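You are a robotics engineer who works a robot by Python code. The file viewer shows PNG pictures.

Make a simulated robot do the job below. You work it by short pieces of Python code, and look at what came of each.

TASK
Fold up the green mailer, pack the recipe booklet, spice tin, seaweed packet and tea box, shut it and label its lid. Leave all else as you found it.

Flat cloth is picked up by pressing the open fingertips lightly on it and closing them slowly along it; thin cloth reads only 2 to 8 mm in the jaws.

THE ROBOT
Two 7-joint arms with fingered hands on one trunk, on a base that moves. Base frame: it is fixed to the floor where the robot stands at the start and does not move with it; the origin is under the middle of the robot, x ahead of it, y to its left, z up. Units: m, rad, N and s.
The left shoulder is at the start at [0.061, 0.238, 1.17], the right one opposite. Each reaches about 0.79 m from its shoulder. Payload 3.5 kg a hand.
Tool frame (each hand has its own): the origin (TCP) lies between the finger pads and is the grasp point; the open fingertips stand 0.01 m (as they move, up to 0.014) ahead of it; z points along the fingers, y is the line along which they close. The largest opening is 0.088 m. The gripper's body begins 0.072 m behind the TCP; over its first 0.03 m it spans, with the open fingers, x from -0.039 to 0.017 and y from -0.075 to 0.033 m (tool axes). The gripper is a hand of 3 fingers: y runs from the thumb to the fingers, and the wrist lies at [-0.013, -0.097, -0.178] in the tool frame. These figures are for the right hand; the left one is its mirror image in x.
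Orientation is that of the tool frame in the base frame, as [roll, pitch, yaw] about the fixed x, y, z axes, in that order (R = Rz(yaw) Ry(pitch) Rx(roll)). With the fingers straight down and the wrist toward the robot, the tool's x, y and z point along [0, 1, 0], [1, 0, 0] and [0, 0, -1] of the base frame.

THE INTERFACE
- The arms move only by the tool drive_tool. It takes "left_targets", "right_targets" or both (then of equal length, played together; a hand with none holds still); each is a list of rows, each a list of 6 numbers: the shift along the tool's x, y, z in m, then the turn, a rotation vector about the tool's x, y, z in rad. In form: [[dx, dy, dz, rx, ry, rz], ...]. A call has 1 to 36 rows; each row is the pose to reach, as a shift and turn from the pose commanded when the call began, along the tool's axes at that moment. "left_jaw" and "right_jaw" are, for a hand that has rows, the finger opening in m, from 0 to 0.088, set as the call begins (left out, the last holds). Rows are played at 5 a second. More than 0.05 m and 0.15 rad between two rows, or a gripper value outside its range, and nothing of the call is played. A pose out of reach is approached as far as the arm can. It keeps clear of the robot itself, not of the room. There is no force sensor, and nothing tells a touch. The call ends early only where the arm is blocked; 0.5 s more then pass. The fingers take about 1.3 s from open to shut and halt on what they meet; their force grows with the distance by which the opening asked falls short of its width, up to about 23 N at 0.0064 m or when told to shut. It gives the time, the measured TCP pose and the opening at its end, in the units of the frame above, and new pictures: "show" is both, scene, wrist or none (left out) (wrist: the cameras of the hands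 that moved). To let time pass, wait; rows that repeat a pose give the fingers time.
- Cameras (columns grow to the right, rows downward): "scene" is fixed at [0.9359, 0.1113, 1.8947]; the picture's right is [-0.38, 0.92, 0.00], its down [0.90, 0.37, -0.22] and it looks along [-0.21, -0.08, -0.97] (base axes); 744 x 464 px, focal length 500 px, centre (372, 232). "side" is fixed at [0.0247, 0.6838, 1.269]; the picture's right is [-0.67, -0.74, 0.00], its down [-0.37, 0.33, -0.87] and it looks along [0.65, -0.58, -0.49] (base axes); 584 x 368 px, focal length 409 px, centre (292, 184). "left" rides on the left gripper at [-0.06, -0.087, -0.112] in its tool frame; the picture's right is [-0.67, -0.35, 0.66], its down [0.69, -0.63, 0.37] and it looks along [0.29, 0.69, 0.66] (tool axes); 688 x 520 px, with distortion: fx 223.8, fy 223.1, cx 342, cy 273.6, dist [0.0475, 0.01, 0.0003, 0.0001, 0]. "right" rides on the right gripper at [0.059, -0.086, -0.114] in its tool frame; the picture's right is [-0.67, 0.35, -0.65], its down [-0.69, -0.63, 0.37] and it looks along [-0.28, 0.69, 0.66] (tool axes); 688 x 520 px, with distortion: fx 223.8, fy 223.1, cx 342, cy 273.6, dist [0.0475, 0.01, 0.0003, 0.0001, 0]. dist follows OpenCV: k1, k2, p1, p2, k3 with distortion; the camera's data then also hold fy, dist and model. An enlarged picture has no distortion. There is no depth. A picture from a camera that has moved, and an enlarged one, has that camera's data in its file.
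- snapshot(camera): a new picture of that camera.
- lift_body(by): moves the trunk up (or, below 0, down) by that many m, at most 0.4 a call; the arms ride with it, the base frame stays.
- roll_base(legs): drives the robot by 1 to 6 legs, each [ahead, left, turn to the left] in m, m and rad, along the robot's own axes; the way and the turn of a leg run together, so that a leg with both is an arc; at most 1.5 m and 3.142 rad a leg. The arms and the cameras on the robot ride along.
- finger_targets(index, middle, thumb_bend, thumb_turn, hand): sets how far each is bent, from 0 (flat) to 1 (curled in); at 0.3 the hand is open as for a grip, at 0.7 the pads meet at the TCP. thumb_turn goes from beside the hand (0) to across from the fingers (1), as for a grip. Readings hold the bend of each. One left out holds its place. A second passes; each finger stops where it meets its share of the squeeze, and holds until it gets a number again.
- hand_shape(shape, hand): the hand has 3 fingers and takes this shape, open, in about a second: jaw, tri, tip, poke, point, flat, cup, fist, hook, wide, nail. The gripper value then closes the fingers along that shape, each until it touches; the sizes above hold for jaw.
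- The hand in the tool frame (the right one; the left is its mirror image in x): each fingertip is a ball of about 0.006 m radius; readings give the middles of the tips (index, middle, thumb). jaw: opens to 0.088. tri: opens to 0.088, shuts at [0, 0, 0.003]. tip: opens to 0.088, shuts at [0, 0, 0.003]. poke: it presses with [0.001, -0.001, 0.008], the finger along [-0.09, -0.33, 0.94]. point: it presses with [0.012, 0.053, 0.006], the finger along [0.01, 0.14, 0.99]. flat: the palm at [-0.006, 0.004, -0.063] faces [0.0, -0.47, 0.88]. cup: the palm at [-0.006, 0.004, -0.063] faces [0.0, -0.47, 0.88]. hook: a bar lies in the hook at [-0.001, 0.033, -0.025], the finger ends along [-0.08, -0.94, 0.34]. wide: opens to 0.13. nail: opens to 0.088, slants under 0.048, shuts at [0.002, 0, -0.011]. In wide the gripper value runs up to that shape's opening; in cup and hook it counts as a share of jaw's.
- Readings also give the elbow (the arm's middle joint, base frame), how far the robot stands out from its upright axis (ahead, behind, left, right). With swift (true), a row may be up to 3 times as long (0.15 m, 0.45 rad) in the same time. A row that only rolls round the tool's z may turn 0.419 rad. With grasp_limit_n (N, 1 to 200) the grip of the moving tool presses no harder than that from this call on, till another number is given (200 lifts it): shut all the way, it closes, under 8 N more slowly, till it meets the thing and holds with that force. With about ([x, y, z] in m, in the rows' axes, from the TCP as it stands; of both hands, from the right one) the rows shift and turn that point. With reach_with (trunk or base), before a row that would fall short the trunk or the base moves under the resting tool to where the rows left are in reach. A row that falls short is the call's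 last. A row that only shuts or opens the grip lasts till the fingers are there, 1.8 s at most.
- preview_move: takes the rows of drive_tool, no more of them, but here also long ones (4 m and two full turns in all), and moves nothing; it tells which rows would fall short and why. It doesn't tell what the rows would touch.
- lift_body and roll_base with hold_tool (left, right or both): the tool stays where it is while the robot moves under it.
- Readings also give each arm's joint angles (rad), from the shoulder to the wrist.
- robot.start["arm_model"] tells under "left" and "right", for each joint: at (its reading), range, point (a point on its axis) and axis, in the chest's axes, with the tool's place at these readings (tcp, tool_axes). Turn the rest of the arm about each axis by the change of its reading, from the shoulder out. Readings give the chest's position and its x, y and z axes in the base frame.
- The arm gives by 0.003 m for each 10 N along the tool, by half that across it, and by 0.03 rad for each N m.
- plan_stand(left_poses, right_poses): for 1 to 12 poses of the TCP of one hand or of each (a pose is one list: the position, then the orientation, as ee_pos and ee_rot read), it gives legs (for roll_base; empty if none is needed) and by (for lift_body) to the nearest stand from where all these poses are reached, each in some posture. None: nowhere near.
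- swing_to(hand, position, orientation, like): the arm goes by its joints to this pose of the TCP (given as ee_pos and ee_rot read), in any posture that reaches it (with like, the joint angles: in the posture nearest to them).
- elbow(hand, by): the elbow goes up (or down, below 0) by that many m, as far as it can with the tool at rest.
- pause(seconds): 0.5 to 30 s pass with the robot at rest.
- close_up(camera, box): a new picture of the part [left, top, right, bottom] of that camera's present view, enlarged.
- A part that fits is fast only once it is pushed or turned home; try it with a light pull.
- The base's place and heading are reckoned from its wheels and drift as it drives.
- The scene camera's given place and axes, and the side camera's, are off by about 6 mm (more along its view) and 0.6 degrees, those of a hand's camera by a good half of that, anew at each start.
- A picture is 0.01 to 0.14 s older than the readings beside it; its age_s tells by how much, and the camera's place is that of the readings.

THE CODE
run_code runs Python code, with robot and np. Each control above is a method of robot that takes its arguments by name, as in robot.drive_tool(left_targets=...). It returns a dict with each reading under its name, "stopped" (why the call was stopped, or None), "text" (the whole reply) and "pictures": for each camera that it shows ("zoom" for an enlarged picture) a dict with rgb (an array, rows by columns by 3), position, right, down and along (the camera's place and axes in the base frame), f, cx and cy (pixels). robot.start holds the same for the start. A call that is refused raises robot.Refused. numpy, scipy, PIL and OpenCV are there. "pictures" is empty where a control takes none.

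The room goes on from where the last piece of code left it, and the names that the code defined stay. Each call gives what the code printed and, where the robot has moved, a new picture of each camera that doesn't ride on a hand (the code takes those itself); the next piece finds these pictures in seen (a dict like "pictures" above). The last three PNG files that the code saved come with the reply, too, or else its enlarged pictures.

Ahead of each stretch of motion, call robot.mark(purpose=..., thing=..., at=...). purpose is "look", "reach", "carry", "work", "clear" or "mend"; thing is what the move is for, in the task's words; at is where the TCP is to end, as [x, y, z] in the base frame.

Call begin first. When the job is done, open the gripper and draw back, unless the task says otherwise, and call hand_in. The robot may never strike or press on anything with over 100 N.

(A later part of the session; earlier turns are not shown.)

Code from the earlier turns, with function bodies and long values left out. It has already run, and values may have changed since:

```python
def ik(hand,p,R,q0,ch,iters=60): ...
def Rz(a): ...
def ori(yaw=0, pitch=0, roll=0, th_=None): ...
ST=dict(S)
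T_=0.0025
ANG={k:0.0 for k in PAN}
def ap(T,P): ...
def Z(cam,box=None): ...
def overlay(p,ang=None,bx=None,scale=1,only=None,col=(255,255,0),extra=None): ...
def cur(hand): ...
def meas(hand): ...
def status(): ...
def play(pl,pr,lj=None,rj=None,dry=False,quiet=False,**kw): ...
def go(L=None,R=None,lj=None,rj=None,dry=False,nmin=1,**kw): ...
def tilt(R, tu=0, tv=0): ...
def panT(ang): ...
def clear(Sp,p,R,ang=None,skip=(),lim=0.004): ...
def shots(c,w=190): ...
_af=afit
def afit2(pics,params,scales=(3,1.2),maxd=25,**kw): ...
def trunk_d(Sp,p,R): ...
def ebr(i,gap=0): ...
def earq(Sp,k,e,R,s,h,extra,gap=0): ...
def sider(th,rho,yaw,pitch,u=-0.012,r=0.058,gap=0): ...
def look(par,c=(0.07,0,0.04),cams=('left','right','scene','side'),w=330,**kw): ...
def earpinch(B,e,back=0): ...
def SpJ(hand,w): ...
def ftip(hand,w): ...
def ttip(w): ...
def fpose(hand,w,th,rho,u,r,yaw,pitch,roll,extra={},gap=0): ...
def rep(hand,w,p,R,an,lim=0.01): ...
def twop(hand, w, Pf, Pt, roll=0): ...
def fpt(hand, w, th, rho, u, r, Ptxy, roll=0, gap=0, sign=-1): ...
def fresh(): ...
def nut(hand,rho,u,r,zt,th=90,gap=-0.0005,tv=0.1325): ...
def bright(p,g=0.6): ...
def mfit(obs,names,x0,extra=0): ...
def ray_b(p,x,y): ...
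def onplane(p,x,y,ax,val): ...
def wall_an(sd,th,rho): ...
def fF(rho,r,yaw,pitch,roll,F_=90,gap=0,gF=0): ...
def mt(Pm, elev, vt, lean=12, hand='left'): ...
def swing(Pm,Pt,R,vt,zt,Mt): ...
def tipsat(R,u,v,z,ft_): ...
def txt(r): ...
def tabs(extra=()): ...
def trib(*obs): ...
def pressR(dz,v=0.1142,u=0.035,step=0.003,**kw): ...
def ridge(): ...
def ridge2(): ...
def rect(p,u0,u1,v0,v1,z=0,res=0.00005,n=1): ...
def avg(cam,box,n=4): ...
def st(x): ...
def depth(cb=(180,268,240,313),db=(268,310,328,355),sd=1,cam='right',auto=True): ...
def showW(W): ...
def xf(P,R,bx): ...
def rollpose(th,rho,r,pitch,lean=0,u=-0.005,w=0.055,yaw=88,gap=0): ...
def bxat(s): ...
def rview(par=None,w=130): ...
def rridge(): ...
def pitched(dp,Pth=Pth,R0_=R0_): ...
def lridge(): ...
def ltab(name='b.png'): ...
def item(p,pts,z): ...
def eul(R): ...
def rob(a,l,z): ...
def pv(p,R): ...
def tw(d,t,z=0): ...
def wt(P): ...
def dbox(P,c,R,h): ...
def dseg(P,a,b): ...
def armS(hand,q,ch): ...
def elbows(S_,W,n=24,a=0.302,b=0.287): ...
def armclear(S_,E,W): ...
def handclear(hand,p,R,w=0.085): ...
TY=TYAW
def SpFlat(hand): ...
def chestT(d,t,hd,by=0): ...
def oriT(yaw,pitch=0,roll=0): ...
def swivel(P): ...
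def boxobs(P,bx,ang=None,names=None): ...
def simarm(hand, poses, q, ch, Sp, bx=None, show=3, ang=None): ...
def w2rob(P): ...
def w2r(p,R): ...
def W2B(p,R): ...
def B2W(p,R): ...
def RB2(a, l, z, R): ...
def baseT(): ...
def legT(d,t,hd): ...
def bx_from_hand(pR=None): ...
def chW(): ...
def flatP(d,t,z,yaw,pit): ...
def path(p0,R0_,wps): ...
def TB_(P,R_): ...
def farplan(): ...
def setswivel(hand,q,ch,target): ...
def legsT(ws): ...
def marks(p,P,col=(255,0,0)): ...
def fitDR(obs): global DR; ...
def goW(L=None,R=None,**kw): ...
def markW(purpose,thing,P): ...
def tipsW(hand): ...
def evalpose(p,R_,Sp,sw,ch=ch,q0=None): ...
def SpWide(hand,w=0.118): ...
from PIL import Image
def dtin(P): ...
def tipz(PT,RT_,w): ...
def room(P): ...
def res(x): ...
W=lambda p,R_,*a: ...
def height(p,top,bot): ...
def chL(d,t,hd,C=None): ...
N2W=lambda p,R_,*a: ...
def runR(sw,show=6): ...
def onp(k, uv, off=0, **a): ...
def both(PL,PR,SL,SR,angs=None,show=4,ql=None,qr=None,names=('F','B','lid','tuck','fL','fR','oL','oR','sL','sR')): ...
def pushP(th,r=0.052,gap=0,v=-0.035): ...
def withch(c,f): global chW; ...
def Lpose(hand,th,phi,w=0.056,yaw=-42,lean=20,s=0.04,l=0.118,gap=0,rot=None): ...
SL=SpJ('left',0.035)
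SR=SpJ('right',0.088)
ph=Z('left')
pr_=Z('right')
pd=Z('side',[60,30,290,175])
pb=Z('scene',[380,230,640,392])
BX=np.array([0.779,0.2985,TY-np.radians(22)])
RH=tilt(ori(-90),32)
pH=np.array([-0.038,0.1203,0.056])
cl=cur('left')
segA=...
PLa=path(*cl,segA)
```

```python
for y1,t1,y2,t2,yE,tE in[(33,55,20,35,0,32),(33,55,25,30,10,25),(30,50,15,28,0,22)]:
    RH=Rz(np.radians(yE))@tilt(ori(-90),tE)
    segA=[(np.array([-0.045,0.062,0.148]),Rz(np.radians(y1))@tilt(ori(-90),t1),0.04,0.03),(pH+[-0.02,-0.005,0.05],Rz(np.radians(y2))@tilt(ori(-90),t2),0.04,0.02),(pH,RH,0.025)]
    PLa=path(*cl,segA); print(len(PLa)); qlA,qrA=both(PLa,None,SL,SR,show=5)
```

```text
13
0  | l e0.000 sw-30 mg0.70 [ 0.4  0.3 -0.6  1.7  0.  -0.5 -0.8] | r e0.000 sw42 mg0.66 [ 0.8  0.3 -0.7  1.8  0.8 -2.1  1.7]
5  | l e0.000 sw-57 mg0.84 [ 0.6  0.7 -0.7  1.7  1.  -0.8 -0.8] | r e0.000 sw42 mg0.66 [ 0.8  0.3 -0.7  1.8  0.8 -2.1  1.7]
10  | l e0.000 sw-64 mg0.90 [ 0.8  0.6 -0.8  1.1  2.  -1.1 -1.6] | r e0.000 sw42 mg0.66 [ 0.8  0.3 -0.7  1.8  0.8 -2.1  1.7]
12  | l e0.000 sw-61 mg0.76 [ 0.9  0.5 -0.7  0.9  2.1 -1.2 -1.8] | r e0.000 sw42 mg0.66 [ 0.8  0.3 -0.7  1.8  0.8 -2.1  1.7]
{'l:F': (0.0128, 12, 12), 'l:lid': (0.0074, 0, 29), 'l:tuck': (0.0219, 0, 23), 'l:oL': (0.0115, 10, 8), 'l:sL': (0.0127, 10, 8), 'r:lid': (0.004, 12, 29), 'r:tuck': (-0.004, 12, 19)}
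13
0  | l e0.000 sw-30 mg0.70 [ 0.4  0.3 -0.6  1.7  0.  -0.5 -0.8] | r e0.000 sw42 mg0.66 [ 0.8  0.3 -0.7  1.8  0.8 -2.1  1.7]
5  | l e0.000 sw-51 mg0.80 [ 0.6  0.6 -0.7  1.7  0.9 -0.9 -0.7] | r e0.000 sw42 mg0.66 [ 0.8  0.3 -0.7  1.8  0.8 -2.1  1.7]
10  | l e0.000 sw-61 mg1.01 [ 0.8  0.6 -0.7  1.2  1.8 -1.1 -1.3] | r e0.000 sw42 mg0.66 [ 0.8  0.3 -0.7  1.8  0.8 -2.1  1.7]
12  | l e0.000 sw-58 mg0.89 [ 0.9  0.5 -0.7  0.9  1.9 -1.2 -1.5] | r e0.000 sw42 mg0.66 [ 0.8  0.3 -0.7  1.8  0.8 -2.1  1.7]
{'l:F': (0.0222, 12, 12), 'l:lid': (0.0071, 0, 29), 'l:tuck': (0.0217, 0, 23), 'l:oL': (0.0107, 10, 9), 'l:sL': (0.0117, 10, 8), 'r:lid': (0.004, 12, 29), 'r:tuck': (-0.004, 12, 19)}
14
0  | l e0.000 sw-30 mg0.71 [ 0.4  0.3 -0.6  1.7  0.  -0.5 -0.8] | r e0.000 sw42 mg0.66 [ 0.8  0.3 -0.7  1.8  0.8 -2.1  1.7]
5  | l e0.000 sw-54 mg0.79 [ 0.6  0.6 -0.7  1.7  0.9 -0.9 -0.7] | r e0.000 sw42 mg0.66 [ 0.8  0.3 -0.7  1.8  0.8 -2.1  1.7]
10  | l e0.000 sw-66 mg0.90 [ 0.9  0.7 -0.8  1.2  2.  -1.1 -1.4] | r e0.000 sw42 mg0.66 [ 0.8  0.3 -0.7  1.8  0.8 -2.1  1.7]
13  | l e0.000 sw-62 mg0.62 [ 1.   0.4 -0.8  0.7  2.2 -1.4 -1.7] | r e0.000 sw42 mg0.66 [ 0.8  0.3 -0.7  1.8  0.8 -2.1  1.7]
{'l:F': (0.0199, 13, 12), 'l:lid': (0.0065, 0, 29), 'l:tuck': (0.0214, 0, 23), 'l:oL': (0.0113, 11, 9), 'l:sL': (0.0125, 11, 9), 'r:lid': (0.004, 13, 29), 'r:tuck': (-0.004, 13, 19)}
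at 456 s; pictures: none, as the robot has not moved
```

```python
RH=tilt(ori(-90),32); pH=np.array([-0.035,0.1203,0.056])
segA=[(np.array([-0.047,0.062,0.146]),Rz(np.radians(33))@tilt(ori(-90),55),0.04,0.03),(pH+[-0.02,-0.002,0.05],Rz(np.radians(20))@tilt(ori(-90),35),0.04,0.02),(pH,RH,0.025)]
markW('mend','green mailer',B2W(pH,RH)[0])
r=go(L=segA)
ph=Z('left'); pr_=Z('right'); pd=Z('side',[60,30,290,175]); pb=Z('scene',[380,230,640,392]); _af([pb,pd,ph,pr_],['BX','lid','tuck'],scales=(4,1.2)); status()
Image.fromarray(np.hstack([overlay(ph),overlay(pr_)])).save('/tmp/h.png')
```

```text
13 rows; clock 459.4
left tcp [-0.0319  0.1189  0.058 ] err mm [ 3.1 -1.4  2. ] rad [0.005 0.002 0.   ] open 0.0359 bend [0.54, 0.54, 0.52, 1.0] 
    tips [[-0.0341, 0.0963, 0.0522], [-0.0217, 0.095, 0.0595], [-0.0308, 0.1442, 0.0564]] 
    q [0.876, 0.497, -0.682, 0.883, 2.033, -1.262, -1.772] elb [-0.396  0.168  0.282]
right tcp [-0.0483 -0.054   0.214 ] err mm [2.  0.2 2.2] rad [ 0.001 -0.005  0.001] open 0.0881 bend [0.28, 0.3, 0.29, 0.97] 
    tips [[-0.0046, -0.0261, 0.2199], [0.0007, -0.0397, 0.2193], [-0.0924, -0.0763, 0.2052]] 
    q [0.846, 0.293, -0.735, 1.861, 0.846, -2.094, 1.681] elb [-0.149 -0.382  0.256]
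inliers 567 / 1503 DR [-0.0028  0.0081 -0.001 ] BX [ 0.7887  0.2999 -0.2298] {'lid': 30.7, 'tuck': 5.7}
left tcp [-0.0314  0.1187  0.058 ] err mm [ 3.2 -1.4  2. ] rad [0.005 0.003 0.   ] open 0.0359 bend [0.54, 0.54, 0.52, 1.0] 
    tips [[-0.0335, 0.0961, 0.0522], [-0.0212, 0.0949, 0.0595], [-0.0305, 0.144, 0.0564]] 
    q [0.876, 0.497, -0.682, 0.883, 2.033, -1.262, -1.772] elb [-0.396  0.166  0.282]
right tcp [-0.047  -0.0542  0.214 ] err mm [2.  0.3 2.2] rad [ 0.001 -0.005  0.001] open 0.0881 bend [0.28, 0.3, 0.29, 0.97] 
    tips [[-0.0035, -0.0261, 0.2199], [0.002, -0.0397, 0.2193], [-0.091, -0.0768, 0.2052]] 
    q [0.846, 0.293, -0.735, 1.861, 0.846, -2.094, 1.681] elb [-0.146 -0.383  0.256]
at 459 s; pictures: scene, side, h.png
```

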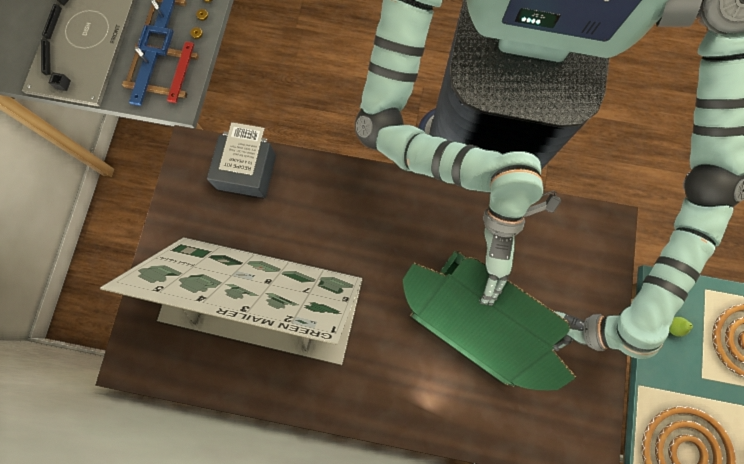

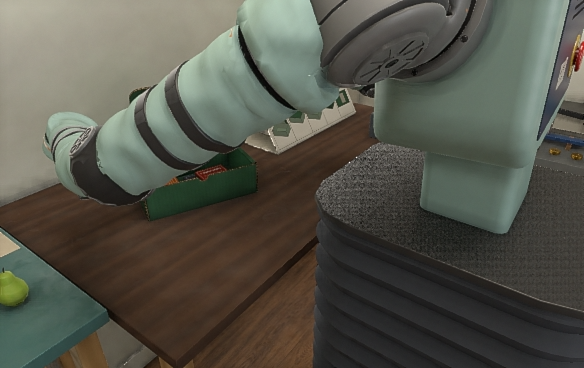

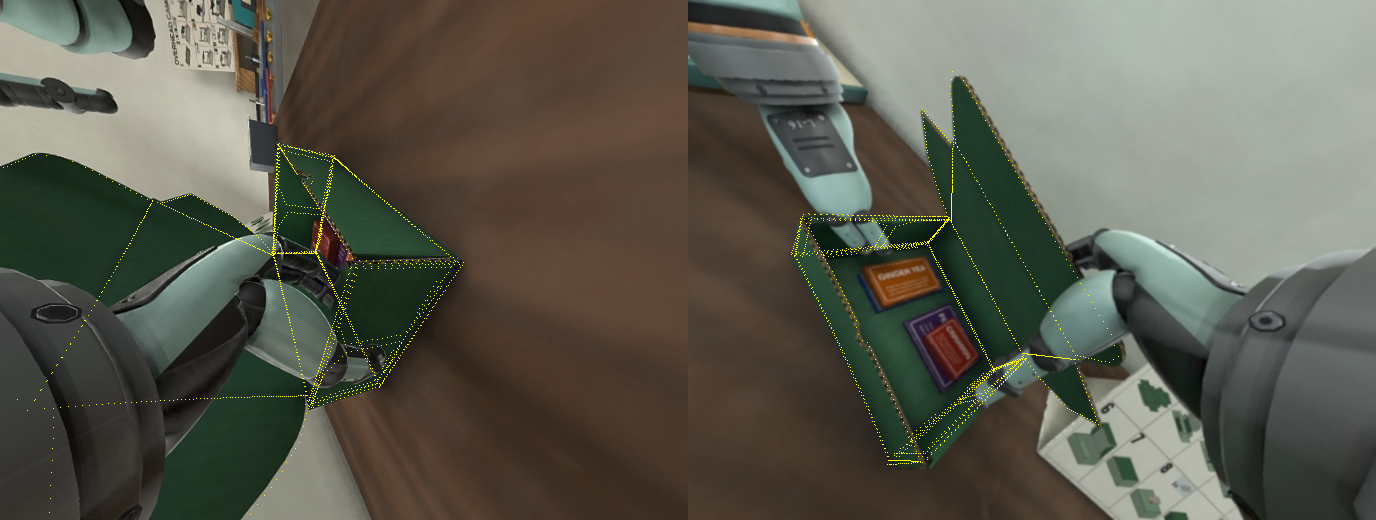

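```python
def tuckP(phi,th,pitch,r=0.052,v=-0.03):
    R_=ori(0,pitch); return onp('tuck',(0.3095+r,v),-T_/2,lid=phi,tuck=th)-R_@np.array([0,0,0.003]),R_
BX0=BX.copy(); BXt=np.r_[tw(0.225,0.128)[:2],TY]
pa=tuckP(24,5,20); PR1=path(*cur('right'),[(pa[0],pa[1],0.015)]); PL1=path(*cur('left'),[(pH+[0.001,0,0],RH,0.01)]); PL1=[PL1[-1]]*len(PR1)
ql1,qr1=both(PL1,PR1,SL,SR,angs=[{'lid':31-18*(i+1)/len(PR1),'tuck':4} for i in range(len(PR1))],show=9)
ff=(1-np.cos(np.pi*np.arange(1,12)/11))/2
PL2=[xf(*PL1[-1],BX0+(BXt-BX0)*f) for f in ff]; PR2=[xf(*pa,BX0+(BXt-BX0)*f) for f in ff]
ql2,qr2=both(PL2,PR2,SL,SR,ql=ql1,qr=qr1,show=5,names=('F',))
foldT=[(24,5,20),(22,18,30),(17,40,42),(10,65,54),(3,90,66),(-3,115,78)]
BX=BXt.copy()
fi=[np.array([np.interp(x,range(6),[f[k] for f in foldT]) for k in range(3)]) for x in np.linspace(0,5,16)]
ql3,qr3=both([PL1[-1]]*16,[tuckP(*f) for f in fi],SpJ('left',0.01),SpJ('right',0.003),ql=ql2,qr=qr2,angs=[{'lid':f[0],'tuck':f[1]} for f in fi],show=5)
BX=BX0.copy()
```

```text
0  | l e0.000 sw-56 mg0.79 [ 0.9  0.5 -0.7  0.8  2.  -1.3 -1.8] | r e0.000 sw42 mg0.68 [ 0.9  0.3 -0.7  1.8  0.8 -2.1  1.7]
9  | l e0.000 sw-56 mg0.79 [ 0.9  0.5 -0.7  0.8  2.  -1.3 -1.8] | r e0.000 sw36 mg0.49 [ 0.9  0.1 -0.7  1.6  0.6 -2.4  2. ]
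11  | l e0.000 sw-56 mg0.79 [ 0.9  0.5 -0.7  0.8  2.  -1.3 -1.8] | r e0.000 sw36 mg0.45 [ 1.   0.  -0.7  1.6  0.6 -2.4  2. ]
{'l:F': (0.0162, 11, 12), 'l:oL': (0.0135, 11, 9), 'l:sL': (0.0153, 0, 5), 'r:lid': (0.005, 0, 29), 'r:tuck': (-0.0058, 0, 19)}
0  | l e0.000 sw-56 mg0.83 [ 0.9  0.5 -0.7  0.9  2.  -1.3 -1.8] | r e0.000 sw36 mg0.45 [ 1.   0.1 -0.7  1.6  0.6 -2.4  2. ]
5  | l e0.000 sw-64 mg0.96 [ 0.6  0.7 -0.8  1.5  1.6 -0.9 -1.2] | r e0.000 sw38 mg0.49 [ 0.9  0.2 -0.7  1.9  0.7 -2.4  1.9]
10  | l e0.000 sw-61 mg0.63 [ 0.4  0.8 -0.7  1.9  1.1 -0.9 -0.7] | r e0.000 sw40 mg0.39 [ 0.8  0.3 -0.8  2.1  0.7 -2.3  1.8]
{'l:F': (-0.0068, 4, 26)}
0  | l e0.000 sw-61 mg0.63 [ 0.4  0.8 -0.7  1.9  1.1 -0.9 -0.7] | r e0.000 sw40 mg0.39 [ 0.8  0.3 -0.8  2.1  0.7 -2.3  1.8]
5  | l e0.000 sw-61 mg0.63 [ 0.4  0.8 -0.7  1.9  1.1 -0.9 -0.7] | r e0.000 sw53 mg0.35 [ 0.8  0.4 -1.1  2.2  0.3 -2.1  1.9]
10  | l e0.000 sw-61 mg0.63 [ 0.4  0.8 -0.7  1.9  1.1 -0.9 -0.7] | r e0.000 sw64 mg0.51 [ 0.8  0.5 -1.3  2.  -0.2 -2.   2.2]
15  | l e0.000 sw-61 mg0.63 [ 0.4  0.8 -0.7  1.9  1.1 -0.9 -0.7] | r e0.000 sw71 mg0.50 [ 0.9  0.4 -1.5  1.6 -0.6 -1.9  2.5]
{'l:F': (0.0162, 15, 12), 'l:oL': (0.0012, 0, 9), 'l:sL': (0.008, 0, 6), 'r:tuck': (-0.0043, 15, 7)}
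at 459 s; pictures: none, as the robot has not moved
```

```python
def flapP(hand,th,phi,lag,slope,s=0.052,l=0.108):
    # pinch on flap; hand z points to the crease, sloping down by slope; lag>0: hand trails the flap
    sg=1 if hand=='left' else -1; k='fL' if sg>0 else 'fR'
    R_=ori(sg*(-180+th-lag),0,0); a=np.radians(th-lag); hz=np.array([np.sin(a),-sg*np.cos(a),0]); z=hz*np.cos(np.radians(slope))-np.array([0,0,np.sin(np.radians(slope))]); y=R_[:,1]
    R_=np.c_[np.cross(y,z),y,z]
    return onp(k,(0.1545+l,sg*(0.1125+s)),-T_/2,lid=phi,**{k:th})-R_@np.array([0,0,0.003]),R_
Sc=SpJ('left',0.003); ScR=SpJ('right',0.003)
seqF=[(0,0,-22,40),(50,0,-5,35),(98,0,15,28),(97,25,15,22),(96,52,15,15)]
def interp(seq,n): return [np.array([np.interp(x,range(len(seq)),[f[k] for f in seq]) for k in range(len(seq[0]))]) for x in np.linspace(0,len(seq)-1,n)]
for d_ in(0.225,0.2):
    BX=np.r_[tw(d_,0.128)[:2],TY]; fi=interp(seqF,17); ch=chW()
    qa=setswivel('left',ik('left',*B2W(*flapP('left',*fi[0])),np.array([0.9,0.6,-0.7,0.9,2,-1.3,-2.0]),ch,200)[0],ch,-55)
    qb=setswivel('right',ik('right',*B2W(*flapP('right',*fi[0])),np.array([0.9,0.6,-0.7,0.9,2,-1.3,-2.0]),ch,200)[0],ch,55)
    both([flapP('left',*f) for f in fi],[flapP('right',*f) for f in fi],Sc,ScR,ql=qa,qr=qb,angs=[{'lid':f[1],'fL':f[0],'fR':f[0],'tuck':58} for f in fi])
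BX=BX0.copy()
```

```text
0  | l e0.000 sw-55 mg0.15 [ 1.   0.6 -0.6  0.7  2.7 -2.2 -2.1] | r e0.000 sw55 mg0.16 [ 1.   0.6 -0.6  0.7  2.7 -2.2 -2.1]
4  | l e0.000 sw-52 mg0.76 [ 0.5  0.8 -0.4  1.6  2.1 -1.3 -1.8] | r e0.000 sw53 mg0.78 [ 0.5  0.7 -0.4  1.6  2.1 -1.2 -1.8]
8  | l e0.000 sw-39 mg0.50 [ 0.3  0.6 -0.4  2.   1.1 -0.9 -1.2] | r e0.000 sw40 mg0.51 [ 0.3  0.6 -0.4  2.   1.  -0.9 -1.2]
12  | l e0.000 sw-39 mg0.45 [ 0.1  0.6 -0.4  2.1  1.  -0.7 -1.5] | r e0.000 sw39 mg0.46 [ 0.1  0.6 -0.5  2.1  0.9 -0.6 -1.4]
16  | l e0.000 sw-50 mg0.57 [ 0.1  0.7 -0.6  1.9  1.1 -0.2 -1.9] | r e0.000 sw48 mg0.57 [ 0.1  0.6 -0.6  1.9  0.9 -0.2 -1.8]
{'l:F': (0.0219, 16, 13), 'l:tuck': (0.0053, 16, 31), 'l:fL': (-0.0025, 0, 29), 'l:oL': (0.0198, 16, 7), 'l:sL': (0.0184, 16, 9), 'r:F': (0.0219, 16, 13), 'r:tuck': (0.0053, 16, 31), 'r:fR': (-0.0025, 0, 29), 'r:oR': (0.0198, 16, 7), 'r:sR': (0.0184, 16, 9)}
0  | l e0.000 sw-55 mg0.17 [ 0.9  0.7 -0.5  1.   2.7 -2.1 -2. ] | r e0.000 sw55 mg0.20 [ 0.9  0.6 -0.5  1.   2.7 -2.1 -2. ]
4  | l e0.000 sw-50 mg0.76 [ 0.4  0.7 -0.3  1.7  2.1 -1.3 -1.8] | r e0.000 sw50 mg0.76 [ 0.4  0.7 -0.3  1.8  2.  -1.3 -1.8]
8  | l e0.000 sw-35 mg0.41 [ 0.2  0.5 -0.3  2.1  1.1 -1.  -1.2] | r e0.000 sw33 mg0.42 [ 0.2  0.5 -0.4  2.1  1.  -1.  -1.2]
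12  | l e0.000 sw-35 mg0.37 [ 0.   0.5 -0.4  2.1  1.  -0.7 -1.5] | r e0.000 sw33 mg0.38 [ 0.   0.5 -0.4  2.1  1.  -0.7 -1.5]
16  | l e0.000 sw-46 mg0.50 [-0.   0.6 -0.6  2.   1.1 -0.3 -2. ] | r e0.000 sw43 mg0.51 [-0.   0.6 -0.6  2.   1.  -0.3 -1.9]
{'l:F': (0.0219, 16, 13), 'l:tuck': (0.0053, 16, 31), 'l:fL': (-0.0025, 0, 29), 'l:oL': (0.0198, 16, 7), 'l:sL': (0.0184, 16, 9), 'r:F': (0.0219, 16, 13), 'r:tuck': (0.0053, 16, 31), 'r:fR': (-0.0025, 0, 29), 'r:oR': (0.0198, 16, 7), 'r:sR': (0.0184, 16, 9)}
at 459 s; pictures: none, as the robot has not moved
```

```python
BXt=np.r_[tw(0.21,0.128)[:2],TY]
pa=tuckP(24,5,20,r=0.053); pH1=pH+[0.001,0,0]
markW('mend','green mailer',B2W(*xf(pH1,RH,BXt))[0])
PR1=path(*cur('right'),[(pa[0],pa[1],0.028)]); print(len(PR1))
r=play([(pH1,RH)]*len(PR1),PR1,lj=0.001,grasp_limit_n=21); print(ST['left_fingertips'])
ft=np.array(ST['left_fingertips'])
if ft[0,1]-ft[2,1]<0.026:
    ff=(1-np.cos(np.pi*np.arange(1,14)/13))/2
    r=play([xf(pH1,RH,BX0+(BXt-BX0)*f) for f in ff],[xf(*pa,BX0+(BXt-BX0)*f) for f in ff],rj=0.018)
    BX=BXt.copy(); ANG['lid']=21; ANG['tuck']=4
ph=Z('left'); pr_=Z('right'); pb=Z('scene',[380,200,640,362]); _af([pb,ph,pr_],['BX','lid','tuck'],scales=(8,4,1.2)); status(); print(wt(np.r_[BX[:2],0]),np.degrees(BX[2]-TY))
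Image.fromarray(np.hstack([overlay(ph),overlay(pr_)])).save('/tmp/h.png'); Image.fromarray(overlay(pb)).save('/tmp/b.png')
```

```text
7
7 rows; clock 461.4
left tcp [-0.0325  0.1195  0.0566] err mm [ 1.5 -0.8  0.6] rad [ 0.001  0.001 -0.002] open 0.004 bend [0.7, 0.7, 0.65, 1.0] 
    tips [[-0.0345, 0.1146, 0.0515], [-0.0243, 0.1144, 0.0581], [-0.0317, 0.1311, 0.055]] 
    q [0.883, 0.494, -0.679, 0.867, 2.044, -1.276, -1.782] elb [-0.393  0.166  0.285]
right tcp [-0.0097 -0.0282  0.2677] err mm [1.  1.8 2.7] rad [-0.001 -0.002  0.006] open 0.087 bend [0.32, 0.3, 0.29, 0.97] 
    tips [[0.0347, -0.0228, 0.2804], [0.0385, -0.0368, 0.2831], [-0.0563, -0.029, 0.249]] 
    q [0.976, 0.04, -0.675, 1.592, 0.581, -2.421, 2.046] elb [-0.171 -0.299  0.275]
[[-0.0044, 0.0049, 0.0033], [0.0078, 0.0051, 0.0031], [-0.0002, -0.0116, 0.0018]]
13 rows; clock 464.5
left tcp [-0.1815  0.0456  0.0574] err mm [1.1 0.4 1.4] rad [ 0.003 -0.     0.004] open 0.0028 bend [0.7, 0.7, 0.65, 1.0] 
    tips [[-0.1816, 0.0396, 0.0513], [-0.1706, 0.0447, 0.06], [-0.1857, 0.0564, 0.0558]] 
    q [0.337, 0.773, -0.716, 1.953, 1.072, -0.894, -0.688] elb [-0.571  0.198  0.232]
right tcp [-0.0969 -0.0809  0.2661] err mm [0.8 0.2 1.1] rad [-0.     0.    -0.002] open 0.0157 bend [0.61, 0.61, 0.63, 1.0] 
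    tips [[-0.085, -0.0694, 0.2674], [-0.0792, -0.0822, 0.2678], [-0.1075, -0.087, 0.2577]] 
    q [0.761, 0.239, -0.768, 2.173, 0.752, -2.398, 1.836] elb [-0.171 -0.38   0.228]
inliers 411 / 1124 DR [-0.0028  0.0081 -0.001 ] BX [0.6729 0.2814 0.2171] {'lid': 21.0, 'tuck': 1.3}
left tcp [-0.0269  0.1126  0.0574] err mm [ 1.2 -0.1  1.4] rad [ 0.002 -0.002  0.004] open 0.0028 bend [0.7, 0.7, 0.65, 1.0] 
    tips [[-0.0296, 0.1072, 0.0513], [-0.0174, 0.1072, 0.06], [-0.0261, 0.1242, 0.0558]] 
    q [0.337, 0.773, -0.716, 1.953, 1.072, -0.894, -0.688] elb [-0.312  0.418  0.232]
right tcp [-0.0053 -0.0379  0.2661] err mm [ 0.9 -0.2  1.1] rad [ 0.     0.    -0.002] open 0.0157 bend [0.61, 0.61, 0.63, 1.0] 
    tips [[0.0104, -0.0328, 0.2674], [0.0101, -0.0468, 0.2678], [-0.0175, -0.0389, 0.2577]] 
    q [0.761, 0.239, -0.768, 2.173, 0.752, -2.398, 1.836] elb [-0.201 -0.276  0.228]
[0.2051 0.1358 0.    ] 0.476391516558911
at 465 s; pictures: scene, side, h.png, b.png
```

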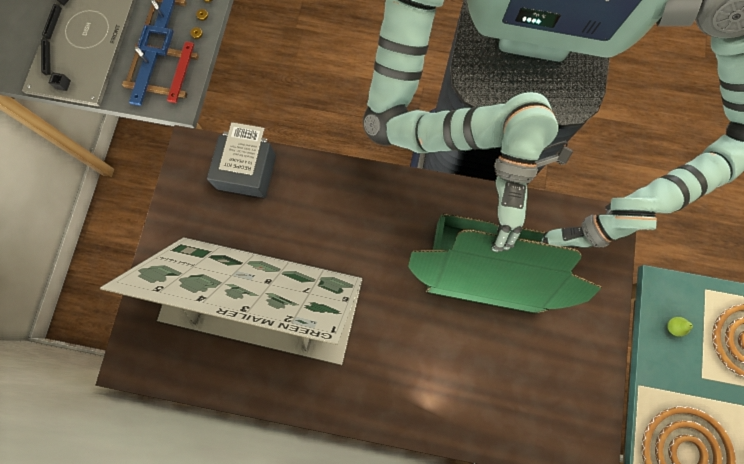

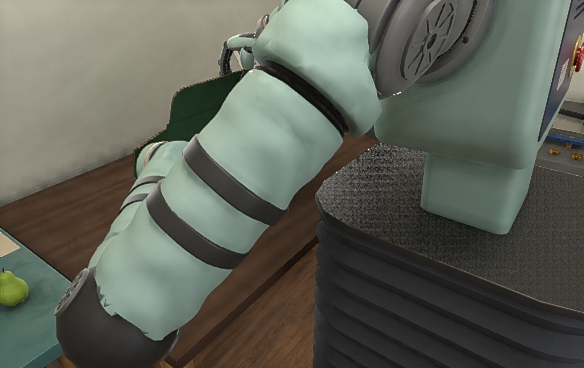

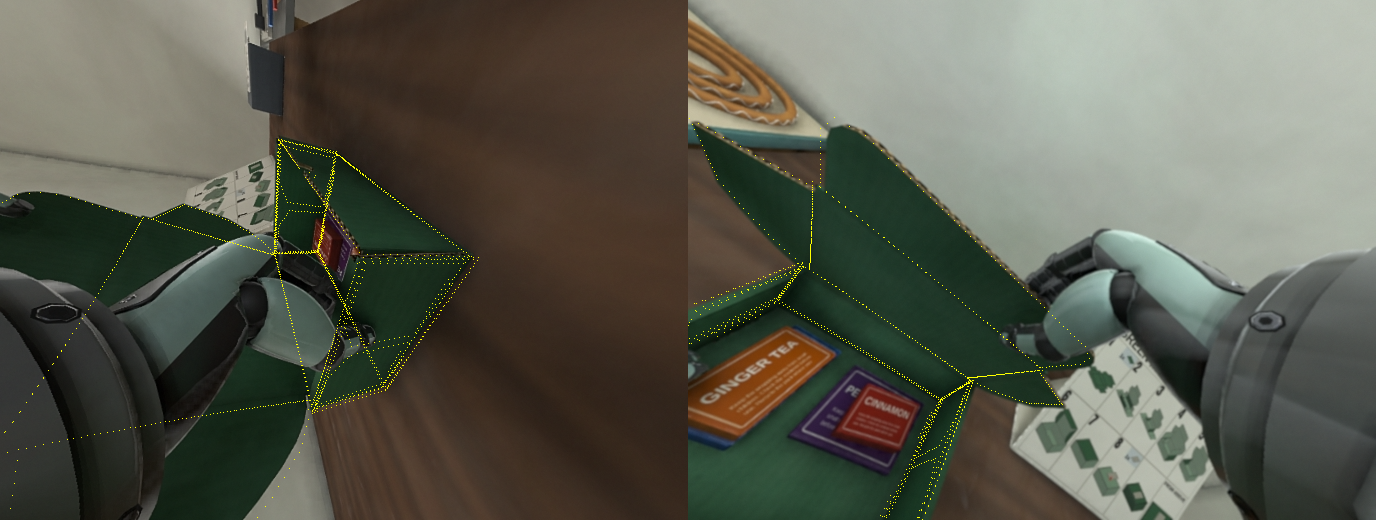

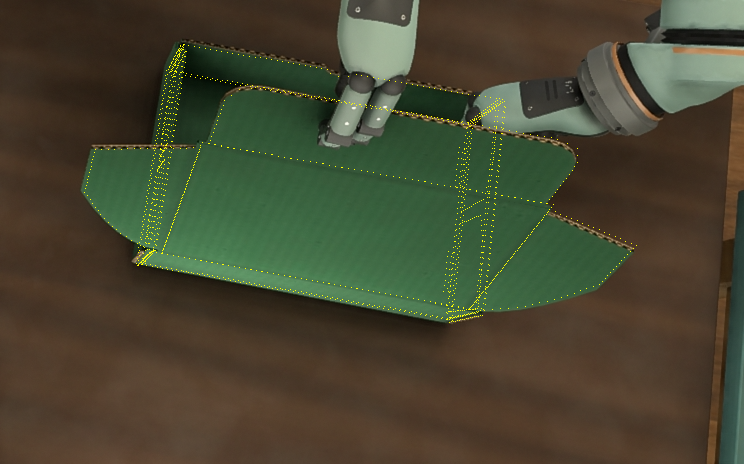

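```python
markW('work','green mailer',B2W(*tuckP(-3,115,86,r=0.054,v=-0.038))[0])
r=play(None,[cur('right')],rj=0.0,grasp_limit_n=21,quiet=True); print(ST['right_fingertips'],ST['right_bend'])
foldT=[(23,12,27),(21,24,35),(17,42,46),(11,65,59),(4,90,72),(-3,115,86)]
r=go(R=[(*tuckP(*f,r=0.054,v=-0.038),0.018,0.006) for f in foldT[:3]])
ANG['lid']=17; ANG['tuck']=42
ph=Z('left'); pr_=Z('right'); pb=Z('scene',[380,200,640,362]); _af([pb,ph,pr_],['BX','lid','tuck'],scales=(8,4,1.2)); print(wt(np.r_[BX[:2],0]),np.degrees(BX[2]-TY)); print(ST['right_fingertips'])
Image.fromarray(np.hstack([overlay(ph),overlay(pr_)])).save('/tmp/h.png'); Image.fromarray(overlay(pb)).save('/tmp/b.png')
```

```text
[[0.0023, 0.0078, 0.0028], [-0.0099, 0.0089, 0.0021], [-0.001, -0.0022, 0.0012]] [0.69, 0.69, 0.73, 1.0]
9 rows; clock 468.2
left tcp [-0.028   0.1119  0.0558] err mm [ 0.1 -0.8 -0.2] rad [ 0.002 -0.005 -0.   ] open 0.0022 bend [0.7, 0.7, 0.66, 1.0] 
    tips [[-0.0307, 0.1066, 0.0497], [-0.0185, 0.1064, 0.0584], [-0.0271, 0.1235, 0.0542]] 
    q [0.342, 0.773, -0.717, 1.944, 1.079, -0.89, -0.696] elb [-0.306  0.415  0.232]
right tcp [-0.0166 -0.0391  0.2585] err mm [-1.8 -1.1  6.2] rad [ 0.001 -0.004  0.005] open 0.0049 bend [0.67, 0.67, 0.74, 1.0] 
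    tips [[-0.0078, -0.0356, 0.2634], [-0.0084, -0.0481, 0.2647], [-0.0168, -0.0394, 0.259]] 
    q [0.813, 0.463, -1.215, 2.231, 0.15, -2.15, 2.054] elb [-0.197 -0.332  0.254]
inliers 378 / 951 DR [-0.0028  0.0081 -0.001 ] BX [0.6704 0.276  0.1791] {'lid': 23.1, 'tuck': 4.8}
[0.2015 0.131  0.    ] -1.702065316682847
[[0.0035, 0.0096, 0.003], [-0.009, 0.0101, 0.0016], [-0.0003, 0.0002, -0.0004]]
at 468 s; pictures: scene, side, h.png, b.png
```

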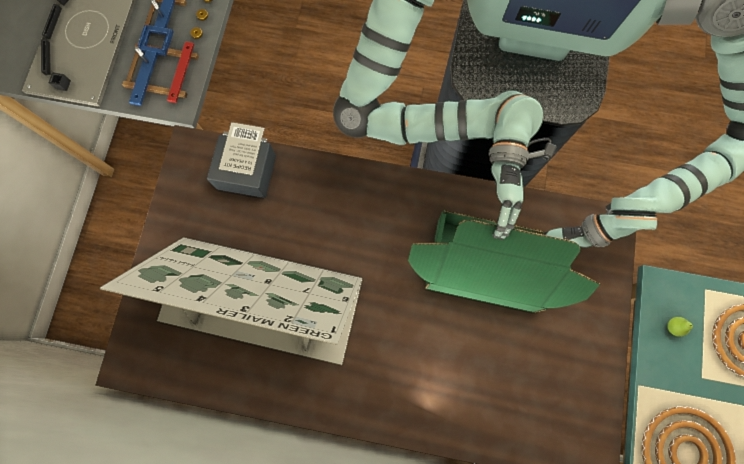

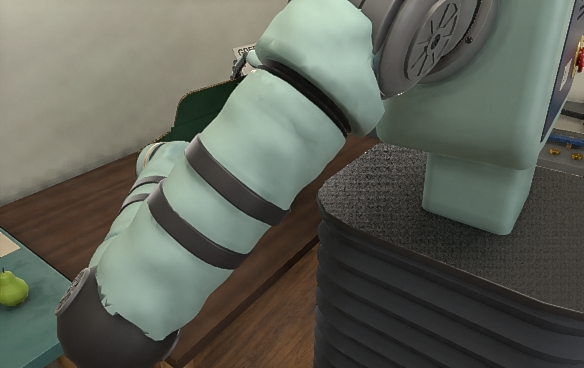

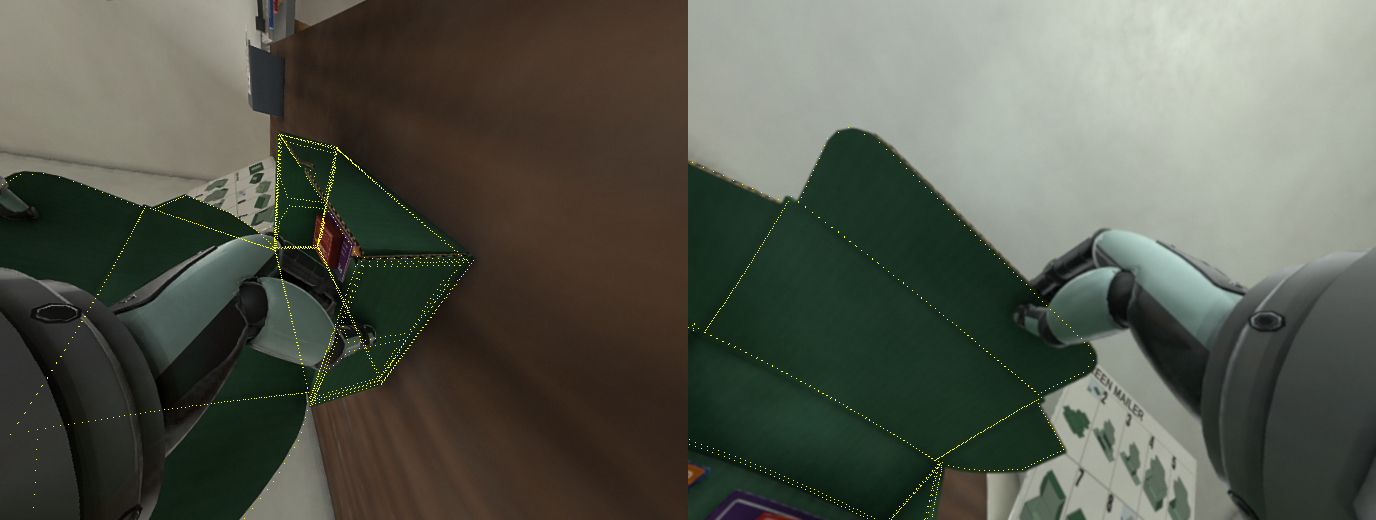

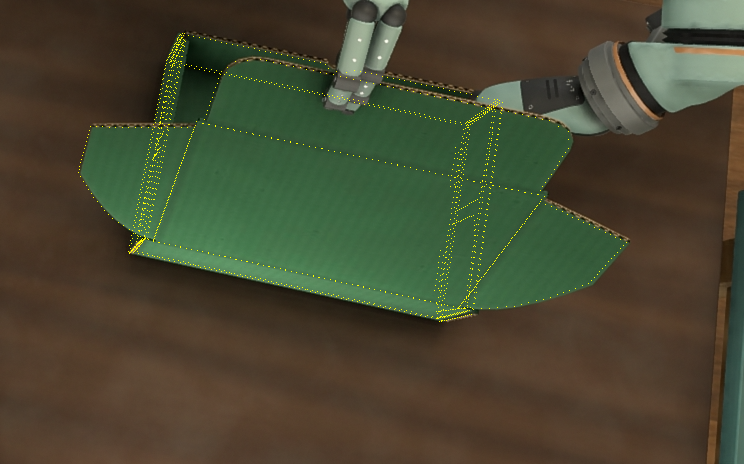

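```python
pz1=Z('left',[0,130,260,326]); pz2=Z('right',[250,200,450,400]); pz3=Z('side',[150,20,290,160])
Image.fromarray(overlay({**pz1,'rgb':bright(pz1,0.6)},only=['lid','tuck','fR'])).save('/tmp/a.png'); Image.fromarray(overlay({**pz2,'rgb':bright(pz2,0.6)},only=['lid','tuck','fR'])).save('/tmp/b.png'); Image.fromarray(overlay({**pz3,'rgb':bright(pz3,0.6)},only=['lid','tuck','fL'])).save('/tmp/c.png')
status(); Tt=np.linalg.inv(panT(ANG)['tuck']); pm,Rm=meas('right'); print([ap(Tt,pm+Rm@np.array(t)).round(4) for t in ST['right_fingertips']], ST['chest position'])
```

```text
left tcp [-0.0288  0.1157  0.0558] err mm [ 0.2 -0.8 -0.2] rad [ 0.002 -0.004 -0.   ] open 0.0022 bend [0.7, 0.7, 0.66, 1.0] 
    tips [[-0.0312, 0.1102, 0.0497], [-0.0191, 0.1106, 0.0584], [-0.0283, 0.1273, 0.0542]] 
    q [0.342, 0.773, -0.717, 1.944, 1.079, -0.89, -0.696] elb [-0.318  0.408  0.232]
right tcp [-0.0117 -0.0348  0.2585] err mm [-1.8 -1.2  6.2] rad [ 0.001 -0.004  0.005] open 0.0049 bend [0.67, 0.67, 0.74, 1.0] 
    tips [[-0.003, -0.0309, 0.2634], [-0.0031, -0.0434, 0.2647], [-0.0118, -0.0351, 0.259]] 
    q [0.813, 0.463, -1.215, 2.231, 0.15, -2.15, 2.054] elb [-0.18  -0.335  0.254]
[array([ 0.3606, -0.0309, -0.0044]), array([ 0.3618, -0.0434, -0.0049]), array([ 0.3608, -0.0351,  0.0054])] [0.2212, 0.1798, 1.2291]
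at 468 s; pictures: a.png, b.png, c.png
```

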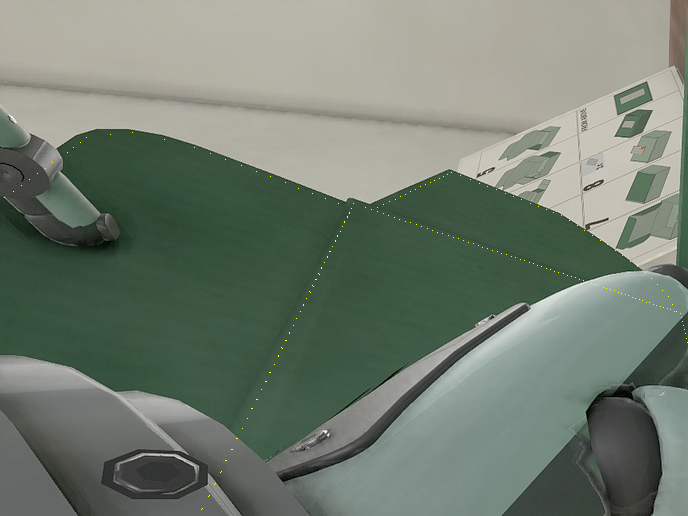

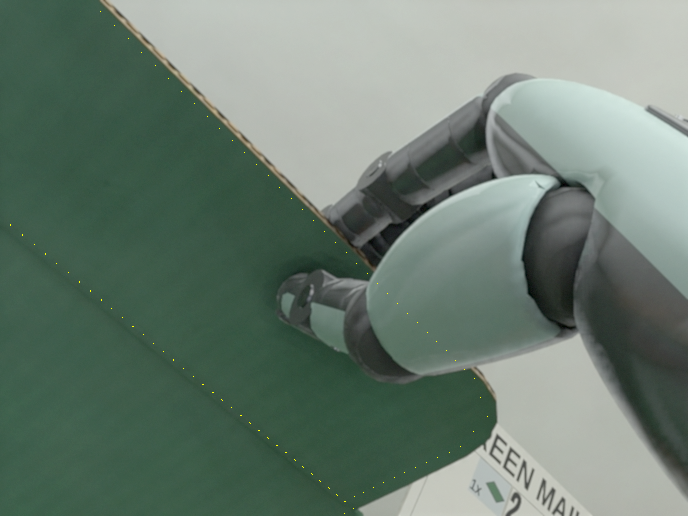

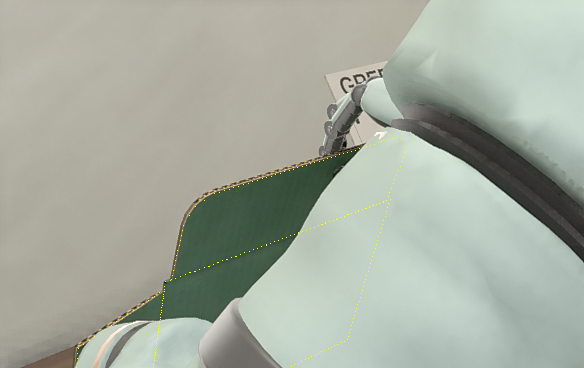

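```python
markW('work','green mailer',B2W(*tuckP(-3,115,86,r=0.051,v=-0.035))[0])
c0=cur('right'); pt=c0[0]+c0[1]@np.array([0,0,0.003]); yw=np.degrees(np.arctan2(c0[1][1,0],c0[1][0,0]))-90; print(yw)
Rn=ori(yw,76); r=go(R=[(pt+[0,0,0.001]-Rn@np.array([0,0,0.003]),Rn,0.03)])
ph=Z('left'); pr_=Z('right'); pb=Z('scene',[380,200,640,362]); best=None
for a,b in[(23,5),(17,40)]:
    c_=_af([pb,ph,pr_],['BX','lid','tuck'],scales=(8,4,1.2),init={'lid':a,'tuck':b},apply=False)
print(ST['right_fingertips'])
Image.fromarray(np.hstack([bright(ph,0.7),bright(pr_,0.7)])).save('/tmp/h.png'); Image.fromarray(overlay(pb)).save('/tmp/b.png')
```

```text
2.1784568332417535
7 rows; clock 470.0
left tcp [-0.0276  0.1167  0.0575] err mm [1.4 0.2 1.5] rad [ 0.003 -0.002  0.002] open 0.0022 bend [0.7, 0.7, 0.66, 1.0] 
    tips [[-0.03, 0.1113, 0.0514], [-0.0179, 0.1116, 0.0601], [-0.0277, 0.1277, 0.0556]] 
    q [0.339, 0.775, -0.714, 1.953, 1.075, -0.895, -0.688] elb [-0.323  0.413  0.232]
right tcp [-0.01   -0.0333  0.254 ] err mm [0.6 0.4 2. ] rad [ 0.003  0.008 -0.001] open 0.0048 bend [0.68, 0.68, 0.73, 1.0] 
    tips [[-0.0047, -0.0271, 0.2628], [-0.0056, -0.0421, 0.2634], [-0.0091, -0.0326, 0.2524]] 
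    q [0.848, 0.476, -1.518, 1.979, -0.436, -2.154, 2.363] elb [-0.177 -0.337  0.254]
inliers 374 / 887 DR [-0.0028  0.0081 -0.001 ] BX [0.6771 0.2818 0.2354] {'lid': 22.5, 'tuck': 20.4}
inliers 374 / 888 DR [-0.0028  0.0081 -0.001 ] BX [0.6771 0.2818 0.2354] {'lid': 22.5, 'tuck': 20.4}
[[0.006, 0.0098, 0.0031], [-0.009, 0.0101, 0.0016], [0.0006, -0.0014, 0.0013]]
at 470 s; pictures: scene, side, h.png, b.png
```

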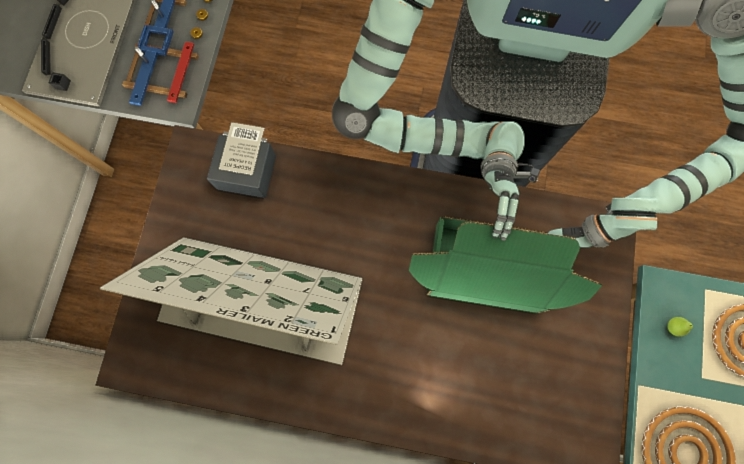

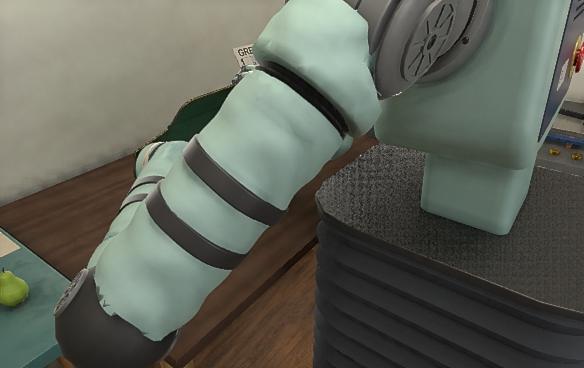

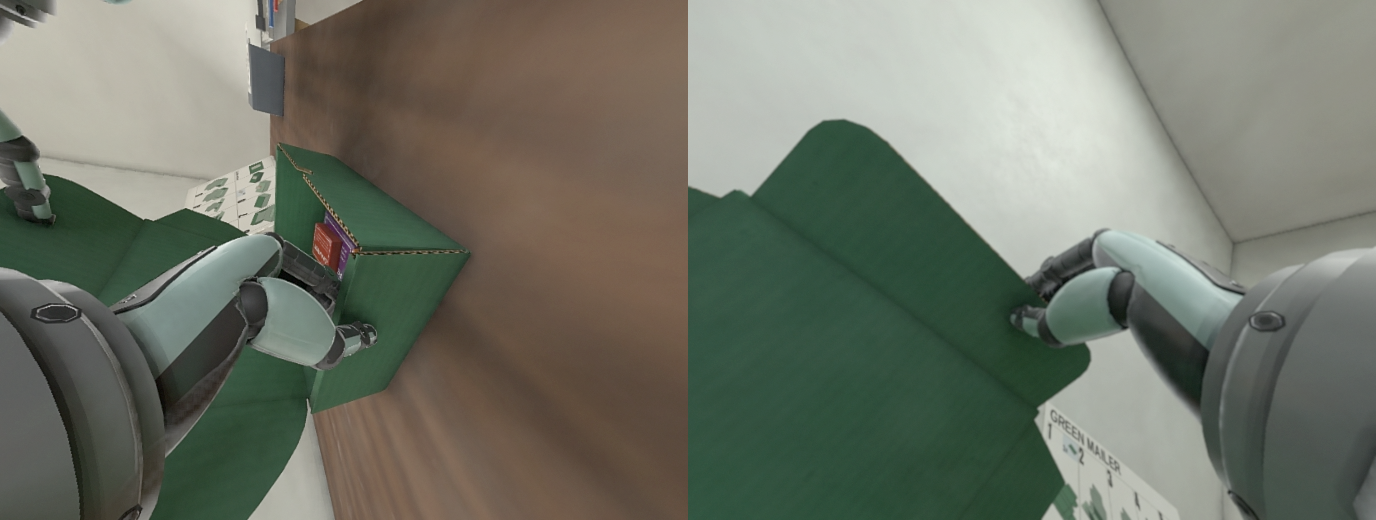

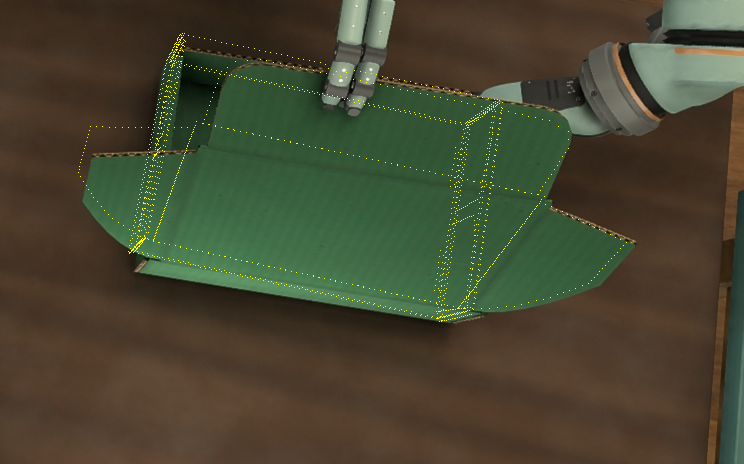

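```python
_af([pb,ph,pr_],['BX','lid','tuck'],scales=(8,4,1.2),init={'lid':22.5,'tuck':20.4})
Tt=np.linalg.inv(panT(ANG)['tuck']); pm,Rm=meas('right'); tp=np.array([ap(Tt,pm+Rm@np.array(t)) for t in ST['right_fingertips']]); print(tp.round(4))
r0=(tp[:2,0].mean()+tp[2,0])/2-0.3095; v0=cur('right')[0][1]; print(r0,v0)
foldT=[(18,42,78),(12,66,81),(6,90,86),(0,116,92)]
wps=[(*tuckP(*f,r=r0,v=v0),0.012,0.008) for f in foldT]
PRf=path(*cur('right'),wps); print(len(PRf)); both(None,PRf,SpJ('left',0.01),ScR,show=5,names=('F','oR','oL','B'))
```

```text
inliers 374 / 887 DR [-0.0028  0.0081 -0.001 ] BX [0.6771 0.2818 0.2354] {'lid': 22.5, 'tuck': 20.4}
[[ 0.3658 -0.031  -0.0073]
 [ 0.3673 -0.0459 -0.0065]
 [ 0.3613 -0.0362  0.0032]]
0.054418058001137415 -0.03715276609768396
8
0  | l e0.000 sw-59 mg0.58 [ 0.3  0.8 -0.7  1.9  1.1 -0.9 -0.7] | r e0.000 sw69 mg0.58 [ 0.9  0.5 -1.5  1.9 -0.5 -2.1  2.4]
5  | l e0.000 sw-59 mg0.58 [ 0.3  0.8 -0.7  1.9  1.1 -0.9 -0.7] | r e0.000 sw74 mg0.37 [ 0.8  0.4 -1.6  1.6 -0.6 -2.1  2.6]
7  | l e0.000 sw-59 mg0.58 [ 0.3  0.8 -0.7  1.9  1.1 -0.9 -0.7] | r e0.000 sw75 mg0.26 [ 0.8  0.4 -1.6  1.4 -0.7 -2.1  2.7]
{'l:F': (0.0189, 7, 12), 'l:oL': (-0.0053, 7, 9), 'r:F': (0.0136, 7, 53)}
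at 470 s; pictures: none, as the robot has not moved
```

```python
wps=[(*tuckP(*f,r=r0,v=v0),0.009,0.008) for f in foldT]
r=go(R=wps)
ph=Z('left'); pr_=Z('right'); pb=Z('scene',[380,200,640,362]); _af([pb,ph,pr_],['BX','lid','tuck'],scales=(8,4,1.2),init={'lid':0,'tuck':114}); print(wt(np.r_[BX[:2],0]),np.degrees(BX[2]-TY)); print(ST['right_fingertips'])
Image.fromarray(np.hstack([overlay(ph),overlay(pr_)])).save('/tmp/h.png'); Image.fromarray(overlay(pb)).save('/tmp/b.png')
```

```text
11 rows; clock 472.4
left tcp [-0.0289  0.114   0.0573] err mm [1.3 0.2 1.3] rad [ 0.003 -0.003  0.002] open 0.0022 bend [0.7, 0.7, 0.65, 1.0] 
    tips [[-0.0317, 0.1087, 0.0512], [-0.0196, 0.1084, 0.0599], [-0.0285, 0.125, 0.0554]] 
    q [0.34, 0.773, -0.716, 1.95, 1.075, -0.894, -0.691] elb [-0.305  0.423  0.23 ]
right tcp [ 0.0265 -0.0356  0.2103] err mm [-0.6  1.5  5.1] rad [ 0.001 -0.013  0.003] open 0.0039 bend [0.69, 0.7, 0.71, 1.0] 
    tips [[0.0288, -0.03, 0.2186], [0.0268, -0.0449, 0.2183], [0.0282, -0.035, 0.208]] 
    q [0.84, 0.358, -1.567, 1.45, -0.696, -2.143, 2.733] elb [-0.205 -0.298  0.239]
inliers 339 / 1017 DR [-0.0028  0.0081 -0.001 ] BX [0.6798 0.2781 0.2619] {'lid': 1.3, 'tuck': 105.7}
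[0.2112 0.1312 0.    ] 3.0418497367535116
[[0.0056, 0.0081, 0.0027], [-0.0093, 0.0079, 0.0006], [0.0006, -0.0024, 0.0016]]
at 472 s; pictures: scene, side, h.png, b.png
```

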